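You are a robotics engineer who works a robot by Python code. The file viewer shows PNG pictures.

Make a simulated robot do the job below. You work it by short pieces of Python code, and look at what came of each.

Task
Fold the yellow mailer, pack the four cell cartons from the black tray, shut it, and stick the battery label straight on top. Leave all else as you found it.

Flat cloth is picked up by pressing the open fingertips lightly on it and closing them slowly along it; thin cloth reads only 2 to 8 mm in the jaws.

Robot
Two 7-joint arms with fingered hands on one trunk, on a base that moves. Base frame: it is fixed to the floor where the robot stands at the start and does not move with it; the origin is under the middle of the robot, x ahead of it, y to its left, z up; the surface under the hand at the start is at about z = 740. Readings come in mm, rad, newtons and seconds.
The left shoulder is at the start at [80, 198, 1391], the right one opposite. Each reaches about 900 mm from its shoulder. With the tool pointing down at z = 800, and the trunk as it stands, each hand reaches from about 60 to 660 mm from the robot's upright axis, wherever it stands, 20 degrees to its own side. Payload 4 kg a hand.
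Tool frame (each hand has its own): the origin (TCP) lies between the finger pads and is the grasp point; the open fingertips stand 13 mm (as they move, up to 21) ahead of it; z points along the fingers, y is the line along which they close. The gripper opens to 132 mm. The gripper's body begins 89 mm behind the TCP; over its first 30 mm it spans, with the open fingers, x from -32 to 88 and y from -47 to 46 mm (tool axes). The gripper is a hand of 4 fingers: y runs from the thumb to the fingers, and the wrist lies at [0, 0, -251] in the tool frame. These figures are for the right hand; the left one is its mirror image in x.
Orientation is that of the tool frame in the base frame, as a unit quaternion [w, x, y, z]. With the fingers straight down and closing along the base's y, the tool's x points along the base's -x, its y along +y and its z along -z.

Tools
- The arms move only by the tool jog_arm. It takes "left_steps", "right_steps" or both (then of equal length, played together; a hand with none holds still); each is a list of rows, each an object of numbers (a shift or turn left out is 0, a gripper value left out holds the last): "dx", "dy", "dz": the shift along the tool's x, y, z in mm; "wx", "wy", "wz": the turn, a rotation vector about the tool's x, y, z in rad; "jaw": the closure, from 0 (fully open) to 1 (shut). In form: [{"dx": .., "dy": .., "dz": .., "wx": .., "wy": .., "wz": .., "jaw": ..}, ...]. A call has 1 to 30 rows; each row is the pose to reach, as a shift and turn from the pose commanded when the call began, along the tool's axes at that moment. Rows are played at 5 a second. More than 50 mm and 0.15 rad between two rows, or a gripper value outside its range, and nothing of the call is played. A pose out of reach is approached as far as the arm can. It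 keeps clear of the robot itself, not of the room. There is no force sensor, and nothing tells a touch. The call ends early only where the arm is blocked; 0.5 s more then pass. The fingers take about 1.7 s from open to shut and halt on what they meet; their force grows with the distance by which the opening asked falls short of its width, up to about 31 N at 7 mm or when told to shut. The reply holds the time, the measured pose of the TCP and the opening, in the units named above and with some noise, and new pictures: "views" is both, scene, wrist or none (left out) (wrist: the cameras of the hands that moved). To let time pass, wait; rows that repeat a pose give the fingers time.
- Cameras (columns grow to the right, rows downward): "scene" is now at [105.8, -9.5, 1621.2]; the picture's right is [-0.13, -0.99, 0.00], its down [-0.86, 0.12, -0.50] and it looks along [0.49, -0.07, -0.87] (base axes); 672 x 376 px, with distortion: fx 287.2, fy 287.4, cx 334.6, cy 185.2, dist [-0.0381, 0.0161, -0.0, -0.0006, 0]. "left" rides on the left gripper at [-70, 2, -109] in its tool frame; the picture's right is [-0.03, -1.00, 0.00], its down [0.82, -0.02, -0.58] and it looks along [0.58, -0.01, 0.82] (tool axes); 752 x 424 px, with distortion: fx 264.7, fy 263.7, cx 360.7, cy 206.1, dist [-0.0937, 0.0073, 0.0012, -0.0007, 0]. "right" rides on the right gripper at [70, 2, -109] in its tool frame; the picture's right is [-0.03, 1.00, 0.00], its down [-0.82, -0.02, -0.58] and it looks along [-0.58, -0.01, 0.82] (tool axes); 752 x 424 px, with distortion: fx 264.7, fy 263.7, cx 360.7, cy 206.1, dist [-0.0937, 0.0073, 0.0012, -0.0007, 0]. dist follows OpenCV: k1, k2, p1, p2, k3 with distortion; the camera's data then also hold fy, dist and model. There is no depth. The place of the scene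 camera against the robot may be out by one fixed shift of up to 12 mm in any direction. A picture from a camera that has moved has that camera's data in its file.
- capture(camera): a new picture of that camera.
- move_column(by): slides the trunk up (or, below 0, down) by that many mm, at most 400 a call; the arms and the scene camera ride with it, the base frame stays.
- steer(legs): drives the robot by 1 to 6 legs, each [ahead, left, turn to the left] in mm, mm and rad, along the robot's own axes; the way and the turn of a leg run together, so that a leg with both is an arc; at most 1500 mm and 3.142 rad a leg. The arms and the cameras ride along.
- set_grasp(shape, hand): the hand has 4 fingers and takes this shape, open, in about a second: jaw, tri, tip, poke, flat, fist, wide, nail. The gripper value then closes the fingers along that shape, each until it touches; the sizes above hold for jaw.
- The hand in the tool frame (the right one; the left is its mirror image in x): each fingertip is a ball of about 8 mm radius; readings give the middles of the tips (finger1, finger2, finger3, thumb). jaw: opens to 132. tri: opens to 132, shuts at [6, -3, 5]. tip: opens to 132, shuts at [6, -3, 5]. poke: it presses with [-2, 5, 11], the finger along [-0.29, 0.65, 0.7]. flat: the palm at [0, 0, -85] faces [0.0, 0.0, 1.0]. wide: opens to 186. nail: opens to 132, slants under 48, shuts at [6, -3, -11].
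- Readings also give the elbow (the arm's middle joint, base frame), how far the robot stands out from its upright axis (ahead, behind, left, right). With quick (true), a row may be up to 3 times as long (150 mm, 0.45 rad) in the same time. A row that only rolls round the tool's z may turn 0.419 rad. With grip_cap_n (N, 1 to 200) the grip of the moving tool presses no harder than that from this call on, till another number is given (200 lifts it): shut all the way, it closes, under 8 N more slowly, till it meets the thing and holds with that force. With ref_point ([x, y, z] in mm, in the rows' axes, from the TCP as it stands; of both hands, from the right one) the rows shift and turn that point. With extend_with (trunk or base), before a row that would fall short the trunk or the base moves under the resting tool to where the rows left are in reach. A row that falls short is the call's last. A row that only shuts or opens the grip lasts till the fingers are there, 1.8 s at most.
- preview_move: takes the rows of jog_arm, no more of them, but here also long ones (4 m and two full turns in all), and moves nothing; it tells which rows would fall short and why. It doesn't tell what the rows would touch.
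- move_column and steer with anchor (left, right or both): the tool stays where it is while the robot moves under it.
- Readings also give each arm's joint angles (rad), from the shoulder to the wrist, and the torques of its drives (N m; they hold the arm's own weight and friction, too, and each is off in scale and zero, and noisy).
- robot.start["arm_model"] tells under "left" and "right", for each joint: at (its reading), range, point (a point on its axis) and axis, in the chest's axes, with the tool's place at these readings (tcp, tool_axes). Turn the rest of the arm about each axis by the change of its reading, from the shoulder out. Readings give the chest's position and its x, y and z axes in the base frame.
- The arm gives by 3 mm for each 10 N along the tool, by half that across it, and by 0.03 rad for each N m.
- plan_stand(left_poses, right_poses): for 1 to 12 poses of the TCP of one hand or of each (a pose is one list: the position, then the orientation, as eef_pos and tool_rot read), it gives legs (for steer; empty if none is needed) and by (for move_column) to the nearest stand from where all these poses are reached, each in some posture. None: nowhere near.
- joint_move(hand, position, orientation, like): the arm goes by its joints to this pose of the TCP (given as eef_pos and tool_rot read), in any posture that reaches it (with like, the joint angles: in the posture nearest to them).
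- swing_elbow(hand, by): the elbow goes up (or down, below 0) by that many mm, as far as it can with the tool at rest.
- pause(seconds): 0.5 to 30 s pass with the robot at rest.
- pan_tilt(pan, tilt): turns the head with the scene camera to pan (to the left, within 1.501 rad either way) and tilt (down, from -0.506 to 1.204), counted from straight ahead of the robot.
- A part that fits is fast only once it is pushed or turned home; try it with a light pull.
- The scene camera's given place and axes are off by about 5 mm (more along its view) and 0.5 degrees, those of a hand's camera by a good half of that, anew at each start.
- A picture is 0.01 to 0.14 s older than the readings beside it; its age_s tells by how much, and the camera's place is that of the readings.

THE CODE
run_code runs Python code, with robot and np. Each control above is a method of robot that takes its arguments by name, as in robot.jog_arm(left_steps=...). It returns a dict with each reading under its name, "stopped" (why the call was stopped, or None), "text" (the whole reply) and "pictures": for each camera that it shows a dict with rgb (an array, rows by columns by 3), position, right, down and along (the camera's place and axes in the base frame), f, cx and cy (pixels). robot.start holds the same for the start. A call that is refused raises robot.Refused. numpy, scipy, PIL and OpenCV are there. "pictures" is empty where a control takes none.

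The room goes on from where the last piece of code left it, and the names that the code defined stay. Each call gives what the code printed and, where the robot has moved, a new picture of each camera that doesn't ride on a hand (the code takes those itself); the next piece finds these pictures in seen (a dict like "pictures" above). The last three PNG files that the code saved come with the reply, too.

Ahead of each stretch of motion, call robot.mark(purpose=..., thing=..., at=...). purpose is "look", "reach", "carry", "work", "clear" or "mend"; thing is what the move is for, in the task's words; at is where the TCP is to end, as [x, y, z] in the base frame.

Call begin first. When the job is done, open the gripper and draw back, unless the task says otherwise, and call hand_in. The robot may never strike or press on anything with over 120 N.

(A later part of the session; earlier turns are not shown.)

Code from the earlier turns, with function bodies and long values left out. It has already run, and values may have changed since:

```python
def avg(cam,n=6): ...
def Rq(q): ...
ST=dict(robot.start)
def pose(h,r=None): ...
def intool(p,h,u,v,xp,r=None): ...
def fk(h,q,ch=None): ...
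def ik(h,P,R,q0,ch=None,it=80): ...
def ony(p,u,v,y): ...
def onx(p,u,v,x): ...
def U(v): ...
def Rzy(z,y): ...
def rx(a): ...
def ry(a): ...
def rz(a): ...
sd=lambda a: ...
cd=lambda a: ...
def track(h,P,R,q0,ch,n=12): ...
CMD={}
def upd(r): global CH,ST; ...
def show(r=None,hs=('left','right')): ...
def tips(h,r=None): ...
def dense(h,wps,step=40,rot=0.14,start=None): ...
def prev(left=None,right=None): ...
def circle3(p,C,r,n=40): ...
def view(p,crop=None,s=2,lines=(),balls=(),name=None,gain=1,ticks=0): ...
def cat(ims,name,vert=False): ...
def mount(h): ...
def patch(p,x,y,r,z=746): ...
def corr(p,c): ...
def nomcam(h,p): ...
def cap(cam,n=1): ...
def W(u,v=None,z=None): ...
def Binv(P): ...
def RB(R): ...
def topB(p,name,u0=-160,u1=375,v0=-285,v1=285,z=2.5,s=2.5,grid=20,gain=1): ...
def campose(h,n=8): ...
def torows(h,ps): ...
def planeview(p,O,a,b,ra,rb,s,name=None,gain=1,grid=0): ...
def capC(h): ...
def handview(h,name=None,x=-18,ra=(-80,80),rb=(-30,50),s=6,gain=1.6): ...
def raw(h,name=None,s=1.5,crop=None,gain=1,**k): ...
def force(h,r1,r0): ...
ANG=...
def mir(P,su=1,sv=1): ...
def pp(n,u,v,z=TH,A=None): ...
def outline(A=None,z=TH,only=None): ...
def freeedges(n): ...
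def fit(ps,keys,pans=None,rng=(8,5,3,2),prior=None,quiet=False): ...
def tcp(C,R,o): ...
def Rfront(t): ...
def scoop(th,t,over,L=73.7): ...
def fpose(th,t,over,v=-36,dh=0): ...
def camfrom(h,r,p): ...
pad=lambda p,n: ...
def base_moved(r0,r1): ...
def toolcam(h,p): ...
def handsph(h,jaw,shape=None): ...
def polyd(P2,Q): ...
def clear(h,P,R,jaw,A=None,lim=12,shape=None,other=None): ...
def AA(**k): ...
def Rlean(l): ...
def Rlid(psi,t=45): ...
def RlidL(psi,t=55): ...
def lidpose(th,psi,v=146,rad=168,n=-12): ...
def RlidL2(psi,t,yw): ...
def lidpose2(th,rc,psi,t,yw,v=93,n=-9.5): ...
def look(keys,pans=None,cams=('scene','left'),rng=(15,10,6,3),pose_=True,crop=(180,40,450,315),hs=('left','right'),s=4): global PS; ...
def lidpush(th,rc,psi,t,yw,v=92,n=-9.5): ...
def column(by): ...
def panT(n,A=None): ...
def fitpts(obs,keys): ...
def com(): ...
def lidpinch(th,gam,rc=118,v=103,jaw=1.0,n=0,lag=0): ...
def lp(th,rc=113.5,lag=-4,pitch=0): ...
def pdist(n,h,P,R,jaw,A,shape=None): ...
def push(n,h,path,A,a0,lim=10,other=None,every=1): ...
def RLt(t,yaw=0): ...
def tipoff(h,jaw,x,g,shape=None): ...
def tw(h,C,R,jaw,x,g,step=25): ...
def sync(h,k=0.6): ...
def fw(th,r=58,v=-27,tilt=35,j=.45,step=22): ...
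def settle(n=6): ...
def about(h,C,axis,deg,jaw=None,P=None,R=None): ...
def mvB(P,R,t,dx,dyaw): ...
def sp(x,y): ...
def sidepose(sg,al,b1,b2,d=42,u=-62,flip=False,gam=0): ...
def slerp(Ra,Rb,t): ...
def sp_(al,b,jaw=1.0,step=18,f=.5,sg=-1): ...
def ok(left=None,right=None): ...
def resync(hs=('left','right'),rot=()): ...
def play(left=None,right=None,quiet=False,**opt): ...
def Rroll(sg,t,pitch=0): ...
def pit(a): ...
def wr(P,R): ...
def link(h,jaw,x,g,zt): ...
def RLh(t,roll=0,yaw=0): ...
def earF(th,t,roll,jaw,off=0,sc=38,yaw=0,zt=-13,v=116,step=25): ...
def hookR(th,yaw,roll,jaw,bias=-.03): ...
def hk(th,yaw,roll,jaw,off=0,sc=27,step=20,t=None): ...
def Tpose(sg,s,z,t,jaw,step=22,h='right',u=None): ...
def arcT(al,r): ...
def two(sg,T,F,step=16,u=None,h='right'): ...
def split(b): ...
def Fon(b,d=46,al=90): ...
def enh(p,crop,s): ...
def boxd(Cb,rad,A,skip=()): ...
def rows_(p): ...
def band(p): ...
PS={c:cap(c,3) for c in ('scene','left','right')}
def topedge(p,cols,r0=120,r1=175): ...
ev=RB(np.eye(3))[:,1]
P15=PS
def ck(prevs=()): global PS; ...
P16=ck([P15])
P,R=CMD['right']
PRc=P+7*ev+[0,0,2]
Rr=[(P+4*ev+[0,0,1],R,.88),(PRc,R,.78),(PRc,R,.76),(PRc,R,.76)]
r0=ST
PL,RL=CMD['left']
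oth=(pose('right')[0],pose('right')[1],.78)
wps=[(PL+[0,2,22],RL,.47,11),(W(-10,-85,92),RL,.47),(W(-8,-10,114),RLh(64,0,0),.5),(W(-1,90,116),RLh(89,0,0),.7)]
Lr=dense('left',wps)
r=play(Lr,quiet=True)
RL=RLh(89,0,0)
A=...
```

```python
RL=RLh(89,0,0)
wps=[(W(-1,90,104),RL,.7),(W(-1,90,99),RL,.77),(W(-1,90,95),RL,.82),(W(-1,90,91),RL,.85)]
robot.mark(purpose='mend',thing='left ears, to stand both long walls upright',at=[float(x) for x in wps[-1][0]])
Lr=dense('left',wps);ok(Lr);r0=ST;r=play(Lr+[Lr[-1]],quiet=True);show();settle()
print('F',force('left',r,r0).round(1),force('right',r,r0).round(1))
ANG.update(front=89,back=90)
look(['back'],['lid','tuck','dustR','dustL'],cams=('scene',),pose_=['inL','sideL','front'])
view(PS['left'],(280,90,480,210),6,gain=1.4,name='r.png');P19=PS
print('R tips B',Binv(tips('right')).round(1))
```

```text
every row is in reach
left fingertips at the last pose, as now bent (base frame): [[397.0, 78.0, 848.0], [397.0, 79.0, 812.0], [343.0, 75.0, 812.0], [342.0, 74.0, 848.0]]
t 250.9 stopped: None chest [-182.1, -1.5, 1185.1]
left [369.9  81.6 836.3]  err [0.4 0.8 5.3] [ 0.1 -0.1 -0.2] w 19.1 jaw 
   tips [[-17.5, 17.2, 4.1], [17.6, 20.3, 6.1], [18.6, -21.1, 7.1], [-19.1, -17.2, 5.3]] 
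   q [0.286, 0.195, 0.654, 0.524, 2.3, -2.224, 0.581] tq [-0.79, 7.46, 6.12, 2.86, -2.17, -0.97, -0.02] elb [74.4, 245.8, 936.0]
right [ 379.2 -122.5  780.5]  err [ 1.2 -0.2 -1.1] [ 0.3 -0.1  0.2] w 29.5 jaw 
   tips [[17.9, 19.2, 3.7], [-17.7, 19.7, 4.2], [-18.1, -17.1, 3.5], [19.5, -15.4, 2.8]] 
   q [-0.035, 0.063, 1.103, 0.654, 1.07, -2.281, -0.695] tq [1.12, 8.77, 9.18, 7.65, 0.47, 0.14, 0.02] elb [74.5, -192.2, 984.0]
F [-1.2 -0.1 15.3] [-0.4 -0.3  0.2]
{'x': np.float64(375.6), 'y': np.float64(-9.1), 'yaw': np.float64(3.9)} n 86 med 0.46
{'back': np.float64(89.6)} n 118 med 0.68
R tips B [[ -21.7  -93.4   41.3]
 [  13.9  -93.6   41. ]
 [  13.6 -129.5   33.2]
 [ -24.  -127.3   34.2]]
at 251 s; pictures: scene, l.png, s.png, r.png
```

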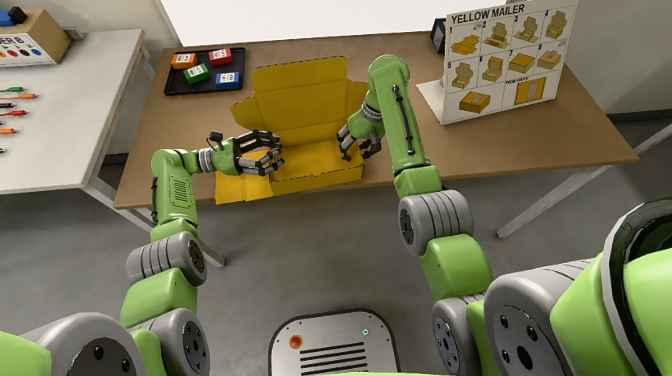

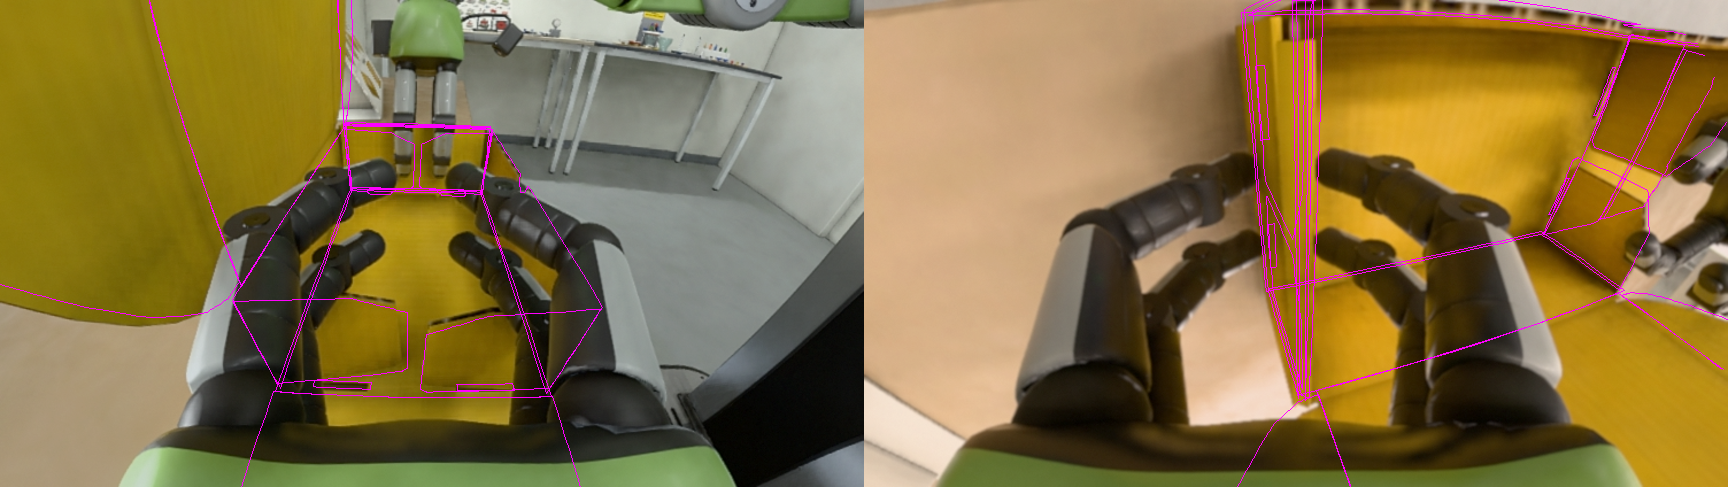

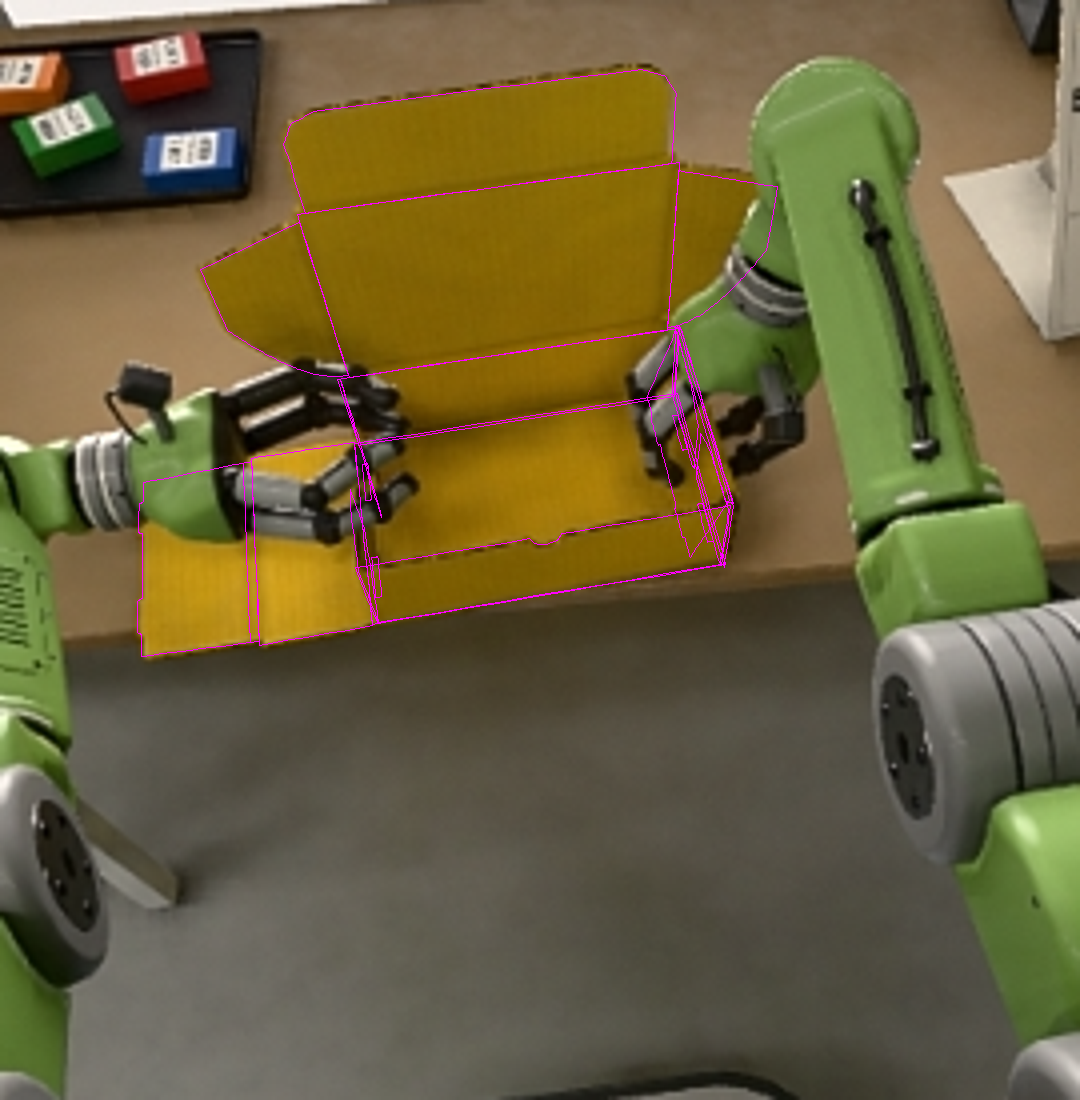

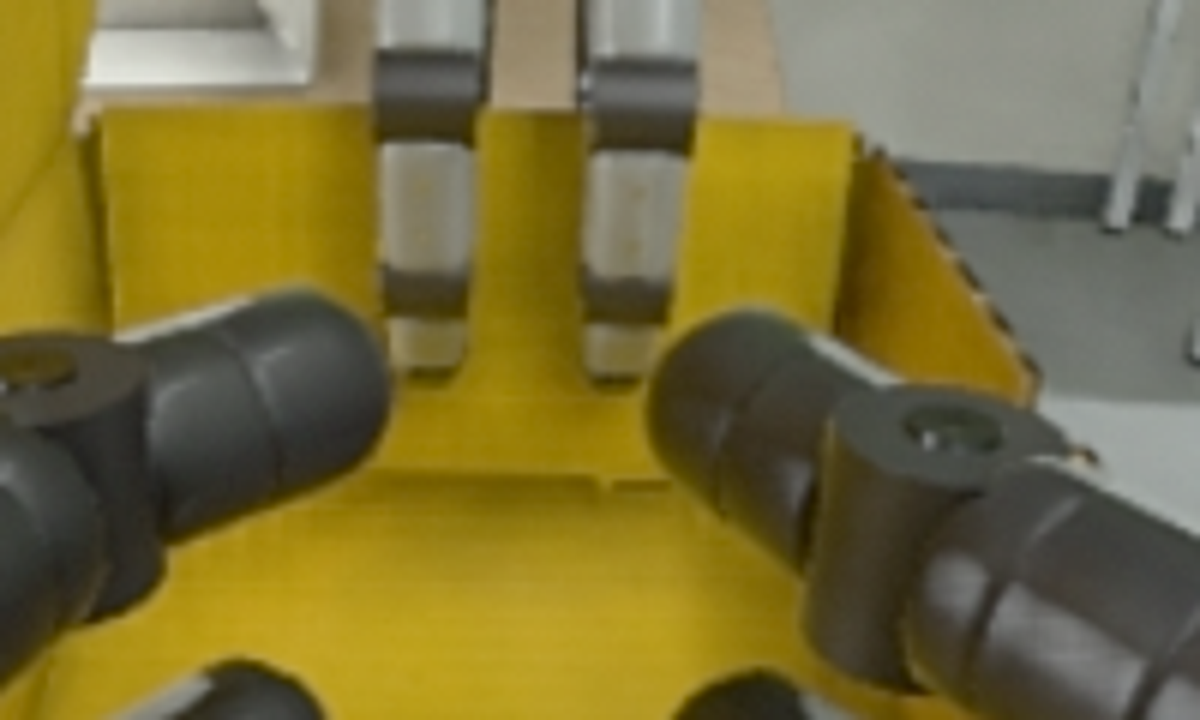

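```python
P,R=CMD['right'];ev=RB(np.eye(3))[:,1];eu=RB(np.eye(3))[:,0]
print(Binv(P))
PRc=P-4*ev-3*eu
robot.mark(purpose='work',thing='right inner wall, out against the ears',at=[float(x) for x in PRc])
r0=ST;r=play(None,[(P-2*ev-1.5*eu,R,.85),(PRc,R,.94),(PRc,R,.94),(PRc,R,.94)],quiet=True);show(hs=('right',));settle()
print('F',force('left',r,r0).round(1),force('right',r,r0).round(1))
PS={c:cap(c,4) for c in ('scene','left','right')};P20=PS
cat([view(PS['right'],(300,0,480,380),3,gain=1.3),cat([view(p['left'],(280,90,480,200),5,gain=1.5) for p in (P19,PS)],None,True)],'l.png')
enh(PS['left'],(320,152,420,180),16).save('r.png')
print('R tips B',Binv(tips('right')).round(1))
```

```text
[  -5.387 -113.018   41.618]
t 252.2 stopped: None chest [-181.7, -0.3, 1185.5]
right [ 376.4 -124.5  779.4]  err [ 1.1  2.  -2.2] [-0.3  0.   0.1] w 21.1 jaw 
   tips [[18.4, 9.1, 1.4], [-18.2, 9.5, 0.8], [-18.5, -9.3, 1.6], [19.9, -10.3, 1.6]] 
   q [-0.031, 0.049, 1.115, 0.66, 1.068, -2.292, -0.689] tq [2.52, 8.84, 10.25, 8.89, 0.02, -0.15, 0.0] elb [74.1, -190.0, 986.8]
F [ 1.8 -0.5 -0.3] [ 0.7  2.5 -2.2]
R tips B [[ -25.3 -105.6   40.1]
 [  11.3 -106.1   40.7]
 [  11.2 -124.3   35.8]
 [ -27.2 -124.4   35.6]]
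at 252 s; pictures: scene, l.png, r.png
```

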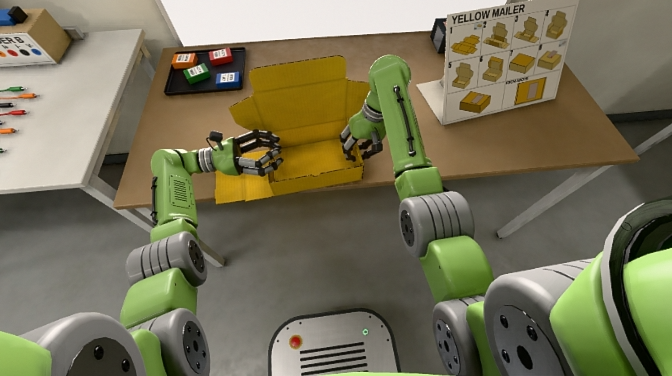

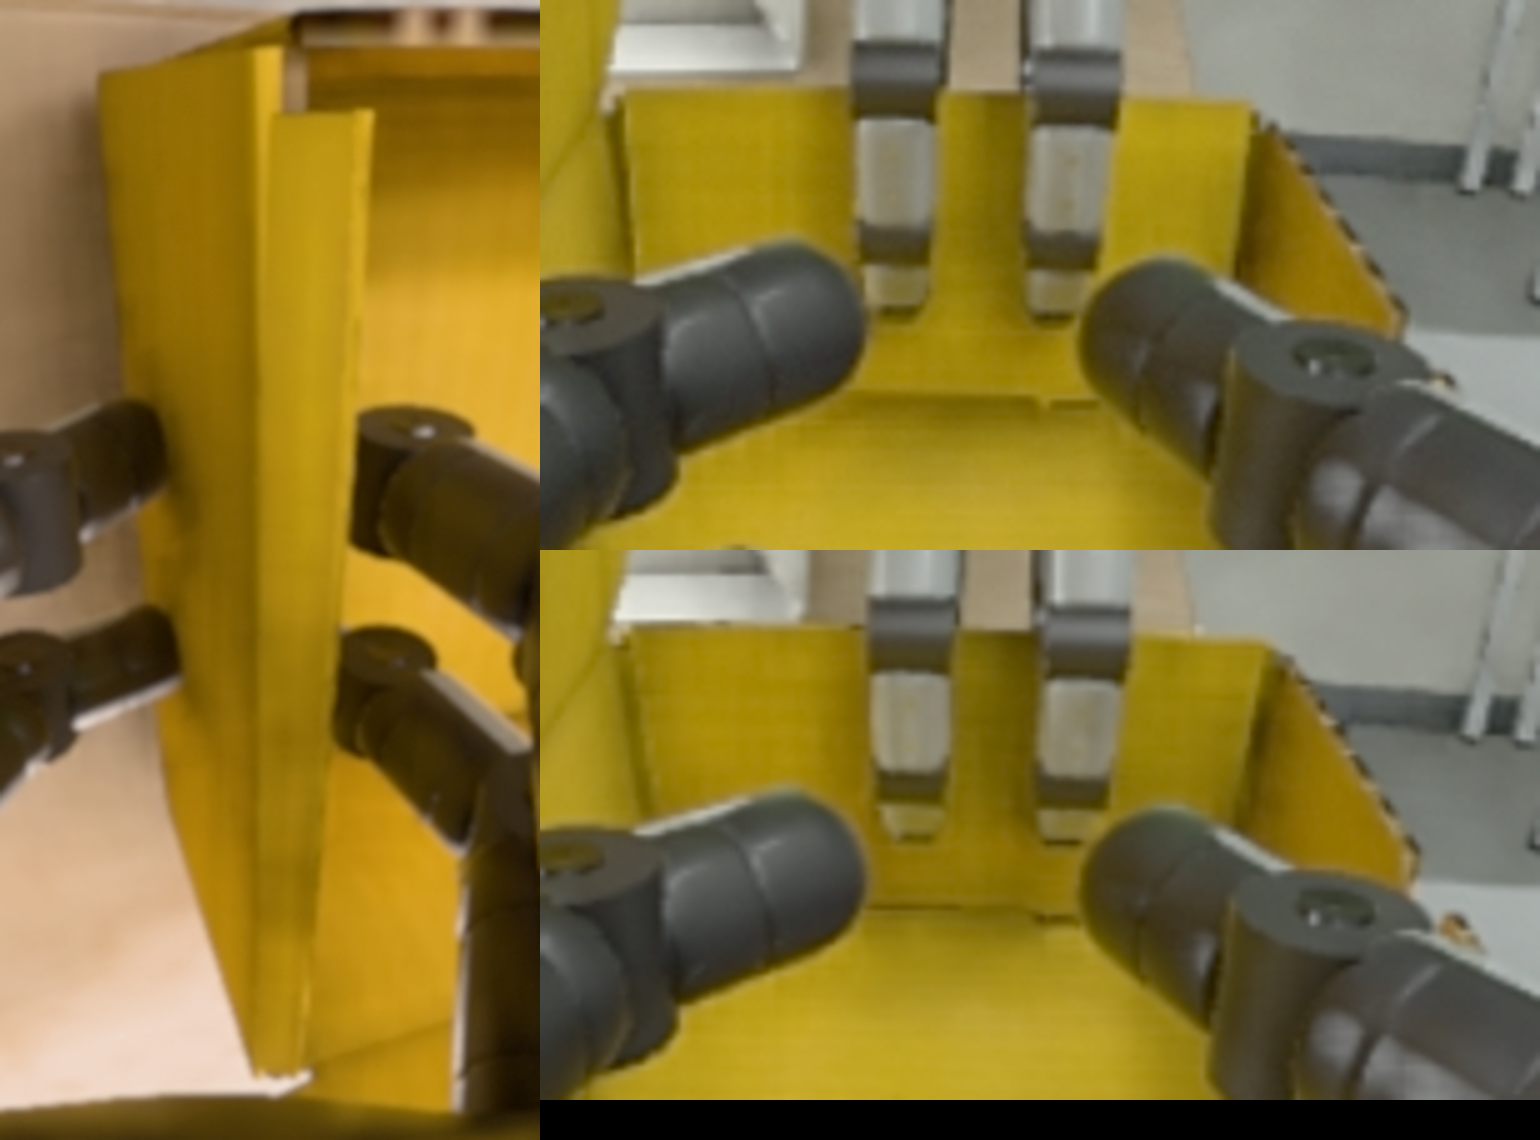

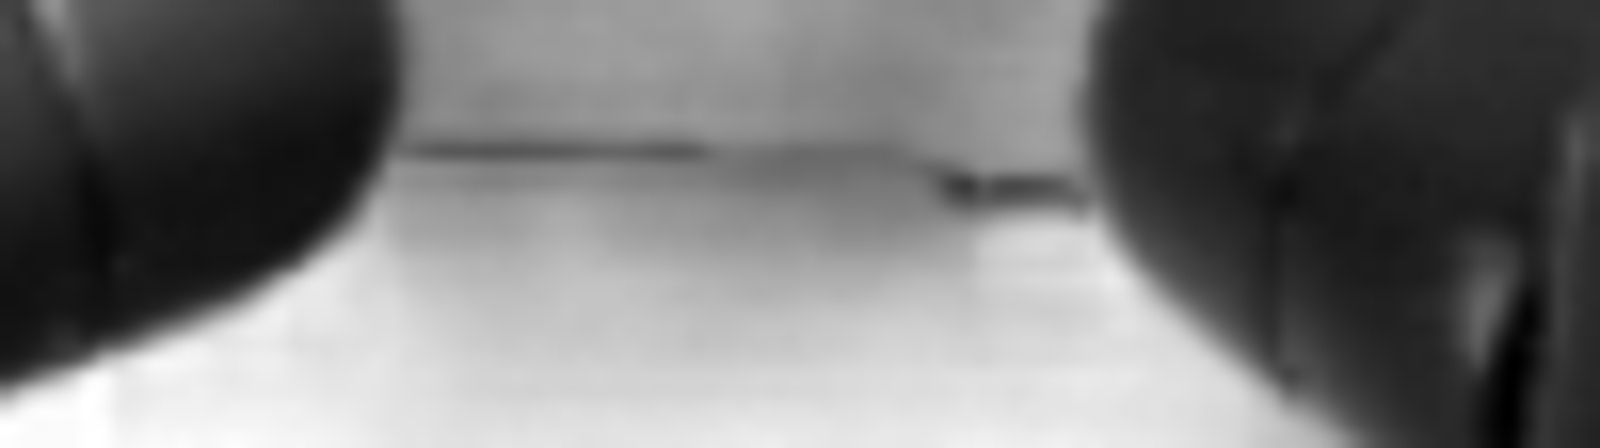

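```python
P,R=CMD['right'];PL,RL=CMD['left']
r=play(None,[(P+[0,0,-3],R,1.)]*2,quiet=True,grip_cap_n=6)
RL2=RLh(89,-3,0);print((RL2@np.array([0,-30,0]))[2])
if (RL2@np.array([0,-30,0]))[2]>0: RL2=RLh(89,3,0)
robot.mark(purpose='mend',thing='front wall, upright by its left ear',at=[float(x) for x in PL+2*eu+[0,0,-2]])
r0=ST;r=play([(PL+1*eu+[0,0,-1],slerp(RL,RL2,.5),.875),(PL+2*eu+[0,0,-2],RL2,.9),(PL+2*eu+[0,0,-2],RL2,.9)],quiet=True);show();settle()
print('F',force('left',r,r0).round(1),force('right',r,r0).round(1))
look(['back'],['lid','tuck','dustR','dustL'],cams=('scene',),pose_=['inL','sideL','front'],hs=None);P21=PS
cat([view(PS['right'],(300,0,480,380),3,gain=1.3),cat([view(p['left'],(280,90,480,200),5,gain=1.5) for p in (P20,PS)],None,True)],'l.png')
cat([enh(p['left'],(320,152,420,180),16) for p in (P20,PS)],'r.png',True)
print('R tips B',Binv(tips('right')).round(1))
```

```text
-1.570078687288315
t 254.7 stopped: None chest [-182.6, -1.6, 1184.9]
left [373.7  81.2 834.5]  err [2.3 0.2 5.5] [0.5 0.5 0. ] w 11.1 jaw 
   tips [[-18.1, 13.8, 4.8], [17.8, 16.1, 7.2], [18.7, -14.3, 6.6], [-18.3, -14.1, 4.8]] 
   q [0.284, 0.222, 0.632, 0.517, 2.293, -2.227, 0.538] tq [-0.9, 6.75, 5.44, 2.22, -2.34, -1.48, -0.26] elb [76.0, 252.7, 936.3]
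right [ 376.  -126.9  776.1]  err [ 0.7 -0.4 -2.5] [ 0.   0.1 -0.1] w 16.5 jaw 
   tips [[17.4, 11.1, 2.8], [-18.8, 12.0, 2.6], [-18.7, -10.1, 2.8], [18.0, -12.4, 2.7]] 
   q [-0.028, 0.051, 1.108, 0.66, 1.068, -2.285, -0.696] tq [1.2, 8.49, 10.01, 8.97, 0.33, 0.07, 0.05] elb [72.5, -194.8, 981.0]
F [ 1.3 -0.4  1. ] [ 0.6 -0.8  0. ]
{'x': np.float64(376.7), 'y': np.float64(-8.8), 'yaw': np.float64(3.9)} n 87 med 0.39
{'back': np.float64(90.2)} n 128 med 0.71
R tips B [[ -25.9 -105.9   35.9]
 [  10.3 -106.    36.3]
 [   9.7 -127.4   31. ]
 [ -27.  -128.8   30.7]]
at 255 s; pictures: scene, s.png, l.png, r.png
```

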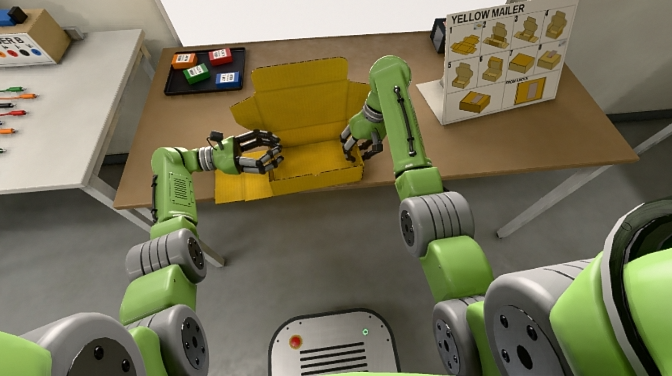

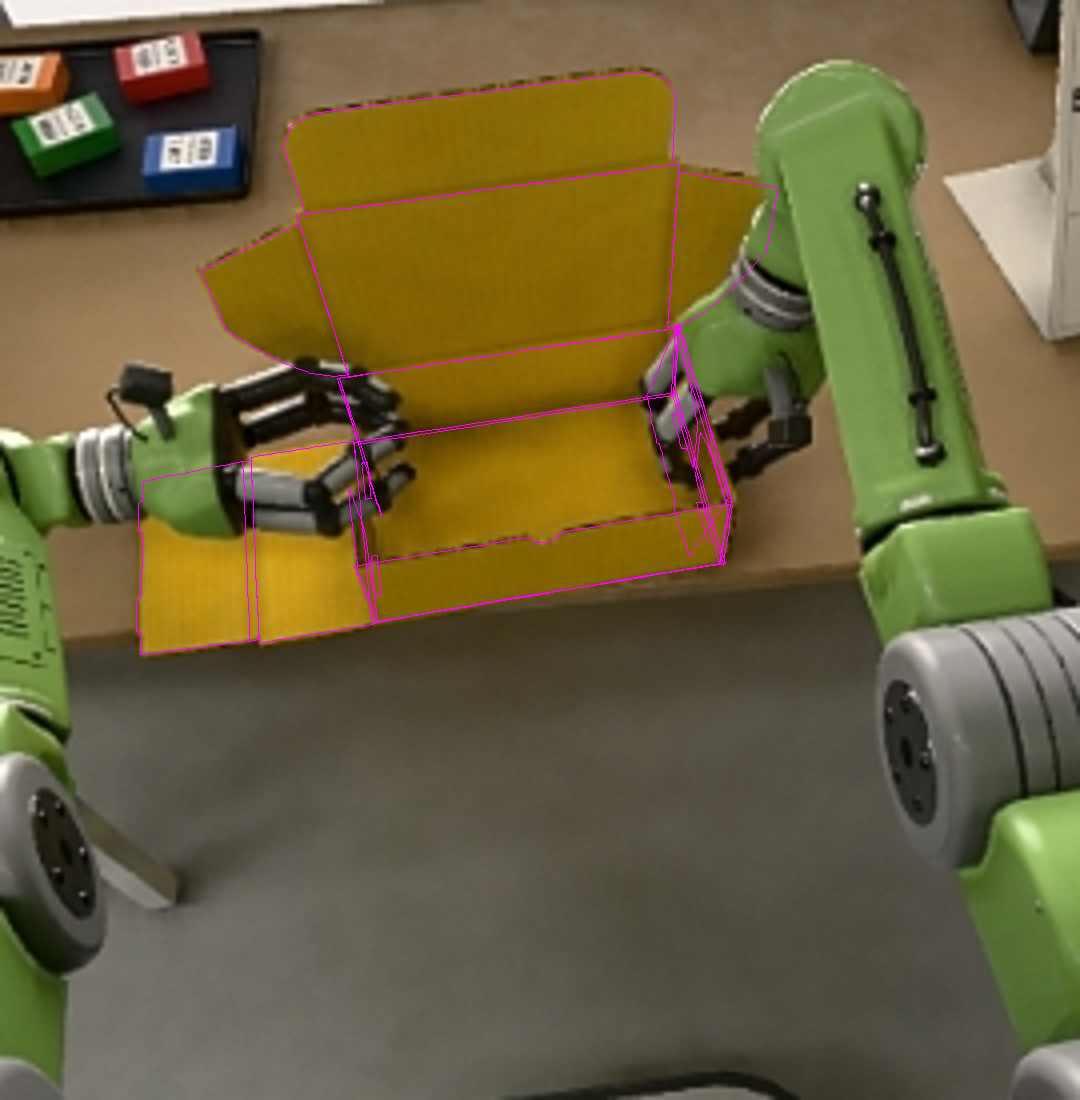

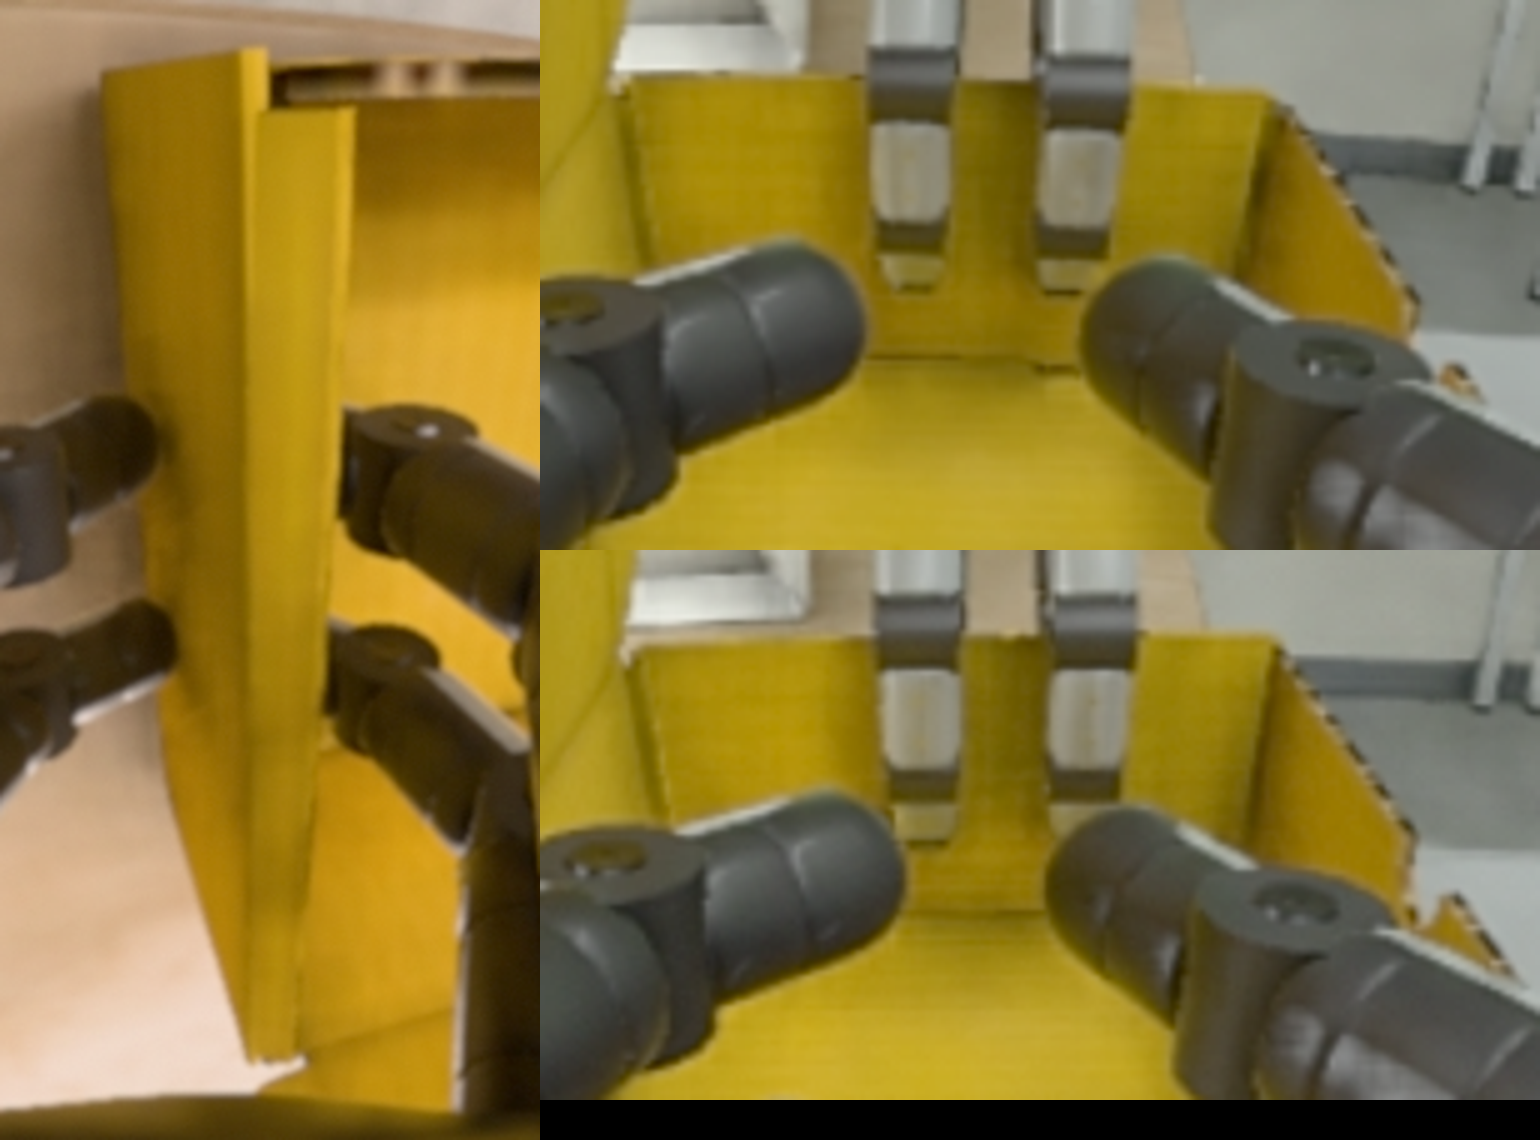

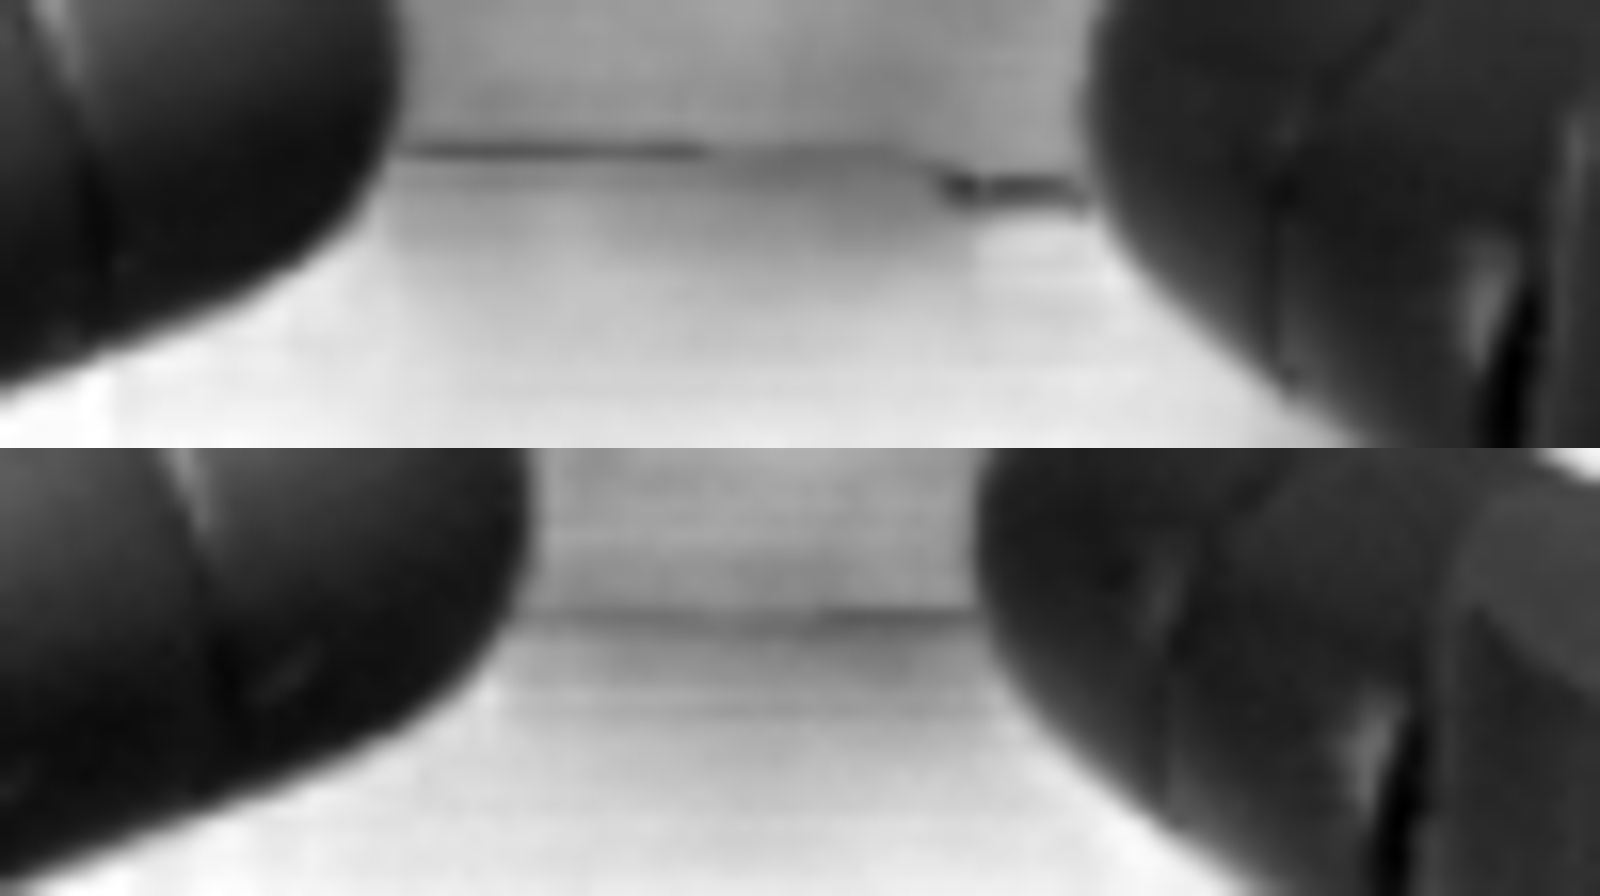

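```python
ANG.update(front=90,back=90,spR=68,inR=112)
oth=(pose('right')[0],pose('right')[1],.94)
A=AA()
RL=RLh(57,0,0)@np.eye(3);PH=tcp(W(-8.5,-111.5,96),RL,[-18,0,5])
P,R=CMD['left']
wps=[(P+[0,0,24],RLh(86,0,0),.82),(W(-7,10,112),RLh(64,0,0),.47),(PH,RL,.47,30)]
Lr=dense('left',wps)
for p in Lr: print(Binv(p[0]).round(0),round(p[2],2),clear('left',*p,A,6,other=oth))
print(clear('left',PH+[0,0,-11],RL,.47,A,6,other=oth))
ok(Lr);robot.mark(purpose='reach',thing='top of the right wall of the yellow mailer',at=[float(x) for x in PH])
r=play(Lr,quiet=True);show();settle()
look(None,pose_=['inL','sideL','front'],hs=None)
P22=ck()
```

```text
[  1.  90. 113.] 0.82 []
[ -2.  63. 113.] 0.7 []
[ -4.  37. 112.] 0.59 []
[ -7.  10. 112.] 0.47 []
[ -7. -17. 105.] 0.47 []
[ -8. -44.  98.] 0.47 ['HAND T-d-F+p 30']
[ -8. -71.  91.] 0.47 ['HAND T-d-F+p 10']
[ -8. -98.  84.] 0.47 ['HAND F+d-F-m 8']
['front:T+p(in) 5', 'sideR:F-d(in) 4', 'sideR:T-d(in) 4', 'spR:F-d(out) -1', 'spR:T-d(out) -1', 'inR:F-d(out) -1', 'inR:T-d(out) -1', 'HAND F+d-F-m 8']
every row is in reach
left fingertips at the last pose, as now bent (base frame): [[389.0, -119.0, 835.0], [393.0, -101.0, 804.0], [359.0, -103.0, 804.0], [361.0, -121.0, 835.0]]
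t 257.8 stopped: None chest [-179.2, -1.0, 1184.2]
left [ 374.4 -106.3  823. ]  err [-0.5  0.3 -0.6] [-0.1  0.4 -0.2] w 69.1 jaw 
   tips [[-18.1, 43.2, 6.6], [18.0, 43.3, 6.4], [18.0, -43.6, 5.2], [-18.3, -42.1, 5.3]] 
   q [-0.195, 0.054, 0.88, 0.801, 1.497, -1.747, 0.82] tq [-0.44, 12.39, 13.45, 7.64, 1.2, 0.62, -0.02] elb [58.4, 166.1, 946.5]
right [ 377.8 -127.5  776.3]  err [ 2.5 -1.  -2.3] [-0.1  0.   0.2] w 16.5 jaw 
   tips [[17.4, 11.1, 2.8], [-18.8, 12.0, 2.6], [-18.7, -10.1, 2.8], [18.0, -12.4, 2.7]] 
   q [-0.026, 0.045, 1.114, 0.661, 1.07, -2.288, -0.696] tq [0.99, 8.4, 8.87, 8.16, 0.35, 0.12, 0.04] elb [72.9, -194.6, 982.3]
{'x': np.float64(374.7), 'y': np.float64(-9.5), 'yaw': np.float64(4.8)} n 75 med 0.4
[[  -7.5 -119.4   76.6]
 [ -12.9 -119.5   76.6]]
L tips B [[  34.7 -112.6   94.3]
 [  34.9  -92.8   64.1]
 [ -51.9  -90.1   65.4]
 [ -50.6 -110.    95.8]]
R tips B [[ -23.7 -105.8   36.1]
 [  12.5 -106.2   36.5]
 [  11.7 -127.7   31.3]
 [ -25.1 -128.7   30.9]]
top 159.5 inner 168.5 bottom 214.8 [160.3 173.6 217.3]
at 258 s; pictures: scene, s.png, l.png, r.png
```

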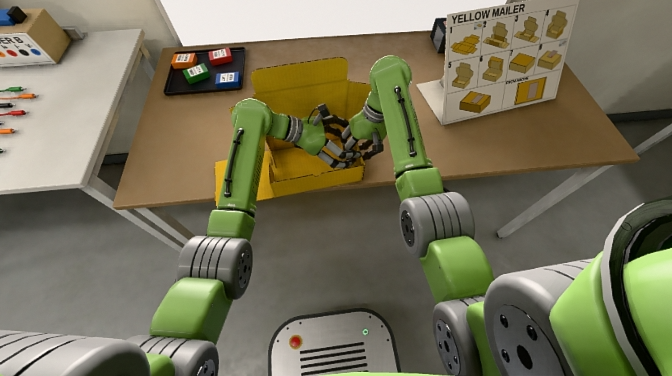

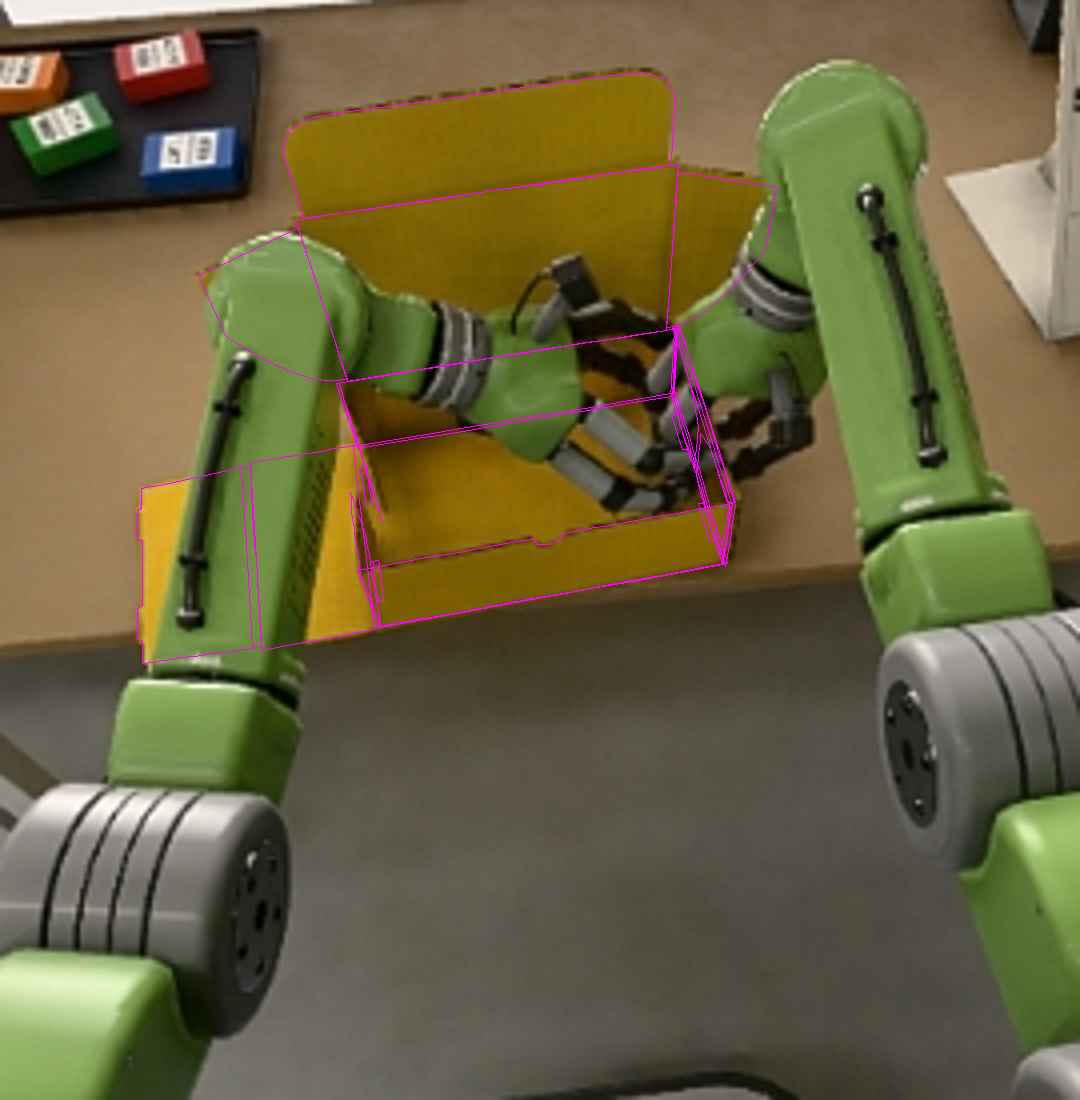

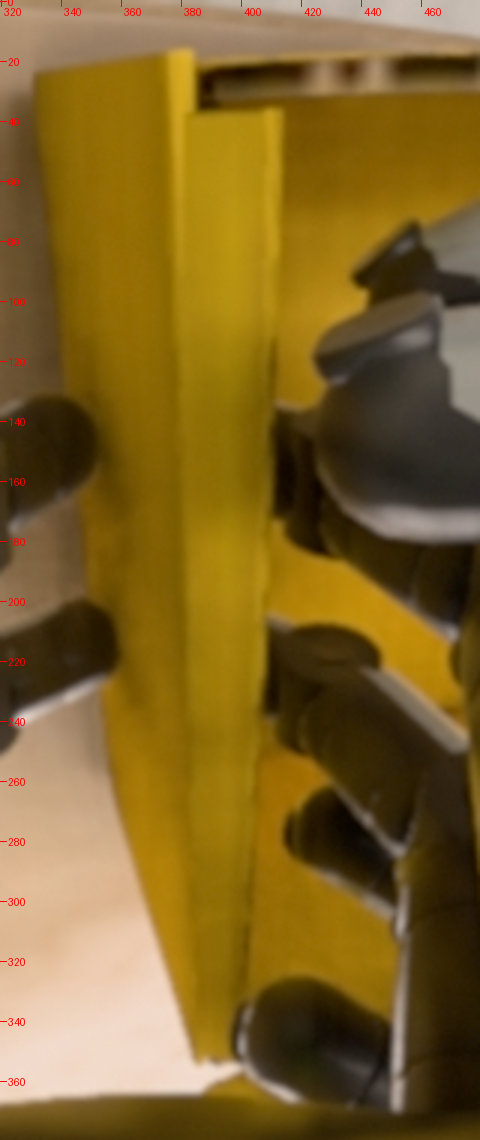

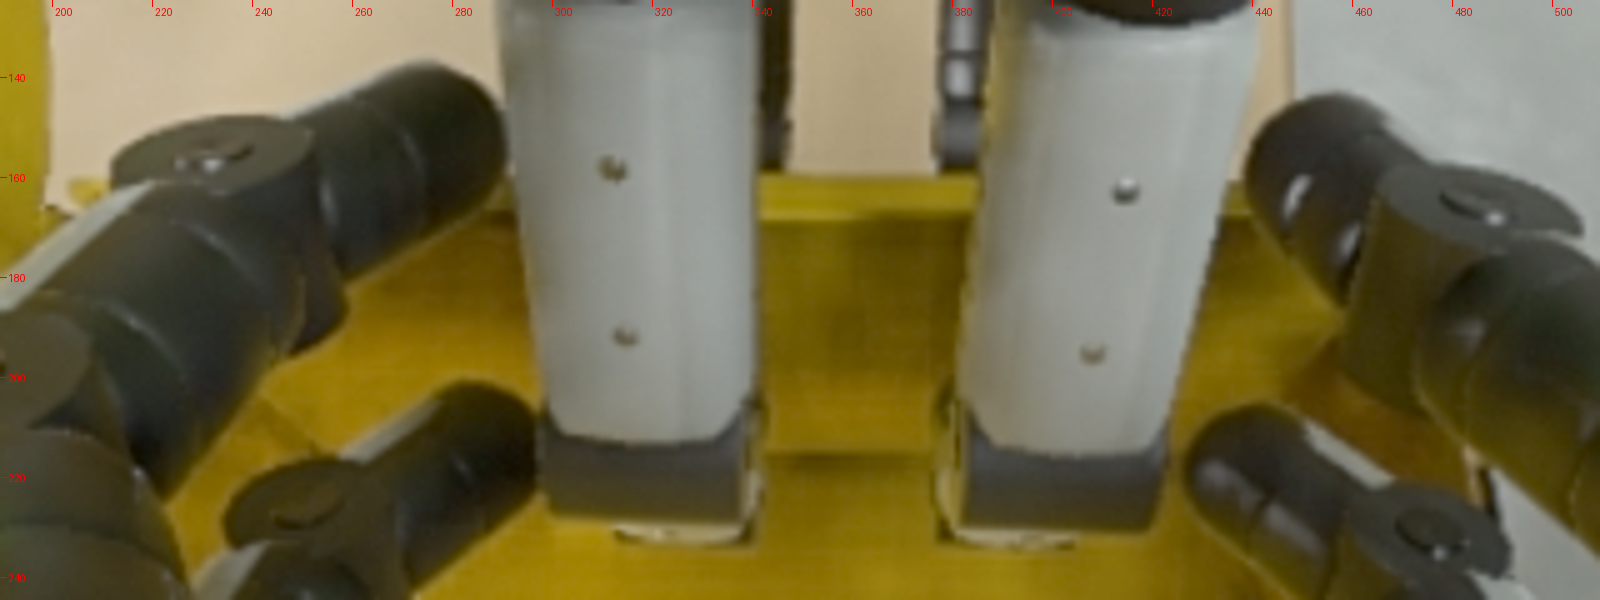

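```python
P,R=CMD['right'];PL,RL=CMD['left'];ev=RB(np.eye(3))[:,1];eu=RB(np.eye(3))[:,0]
o=np.array([-18,0,5.]);C=PL+RL@o;RL2=rz(1.3)@ry(-1)@RL
print(Binv(C+RL2@np.array([0,43,0])),Binv(C+RL2@np.array([0,-43,0])),Binv(C+RL@np.array([0,43,0])),Binv(C+RL@np.array([0,-43,0])))
def Lp(dv,dz): return (tcp(C+dv*ev+[0,0,dz],RL2,o),RL2,.47)
robot.mark(purpose='work',thing='top of the right wall, to click its tabs in',at=[float(x) for x in Lp(0,-12)[0]])
Lr=[Lp(-1.5,-6),Lp(-1.3,-11),Lp(-.8,-16),Lp(-.3,-21),Lp(0,-21)]
Rr=[(P,R,1.),(P,R,1.),(P+[0,0,-1.5],R,1.),(P+[0,0,-3],R,1.),(P+[0,0,-3],R,1.)]
r0=ST;r=play(Lr,Rr,quiet=True);show()
print('F',force('left',r,r0).round(1),force('right',r,r0).round(1));rfree=r0
P23=ck([P22])
```

```text
[  34.906 -110.462   96.749] [ -51.079 -111.108   95.251] [  34.909 -111.438   96.   ] [ -51.081 -110.132   96.   ]
t 258.9 stopped: None chest [-183.7, -1.8, 1185.5]
left [ 375.8 -106.3  813. ]  err [ 1.   0.4 10.4] [-1.1 -0.2 -0.4] w 69.8 jaw 
   tips [[-17.9, 42.9, 4.9], [18.0, 43.3, 6.4], [18.0, -43.6, 5.2], [-19.0, -43.3, 4.3]] 
   q [-0.195, 0.045, 0.846, 0.813, 1.484, -1.681, 0.756] tq [0.08, 4.12, 3.51, 0.54, -3.01, -1.6, 0.05] elb [52.1, 166.4, 941.4]
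right [ 377.7 -127.2  776.7]  err [ 2.4 -0.7  1.1] [-0.1 -0.1  0.2] w 15.7 jaw 
   tips [[18.3, 9.8, 2.7], [-18.8, 12.0, 2.6], [-18.7, -10.1, 2.8], [17.7, -12.9, 4.1]] 
   q [-0.026, 0.054, 1.101, 0.661, 1.063, -2.279, -0.705] tq [1.17, 7.65, 8.25, 6.85, 0.39, 0.25, -0.03] elb [74.0, -193.9, 983.7]
F [-3.8  1.  20. ] [-0.8 -0.3  2.4]
[[  -5.5 -120.9   76.6]
 [ -10.6 -121.    76.6]]
L tips B [[  35.7 -110.1   86.4]
 [  36.7  -92.5   55.1]
 [ -50.2  -91.5   54.2]
 [ -50.5 -110.2   86.1]]
R tips B [[ -24.7 -106.7   36.3]
 [  12.5 -105.9   36.9]
 [  11.6 -127.4   31.7]
 [ -24.8 -128.5   29.8]]
top 150.3 inner 160.5 bottom 212.3 [153.  167.  216.6]
at 259 s; pictures: scene, l.png, r.png
```

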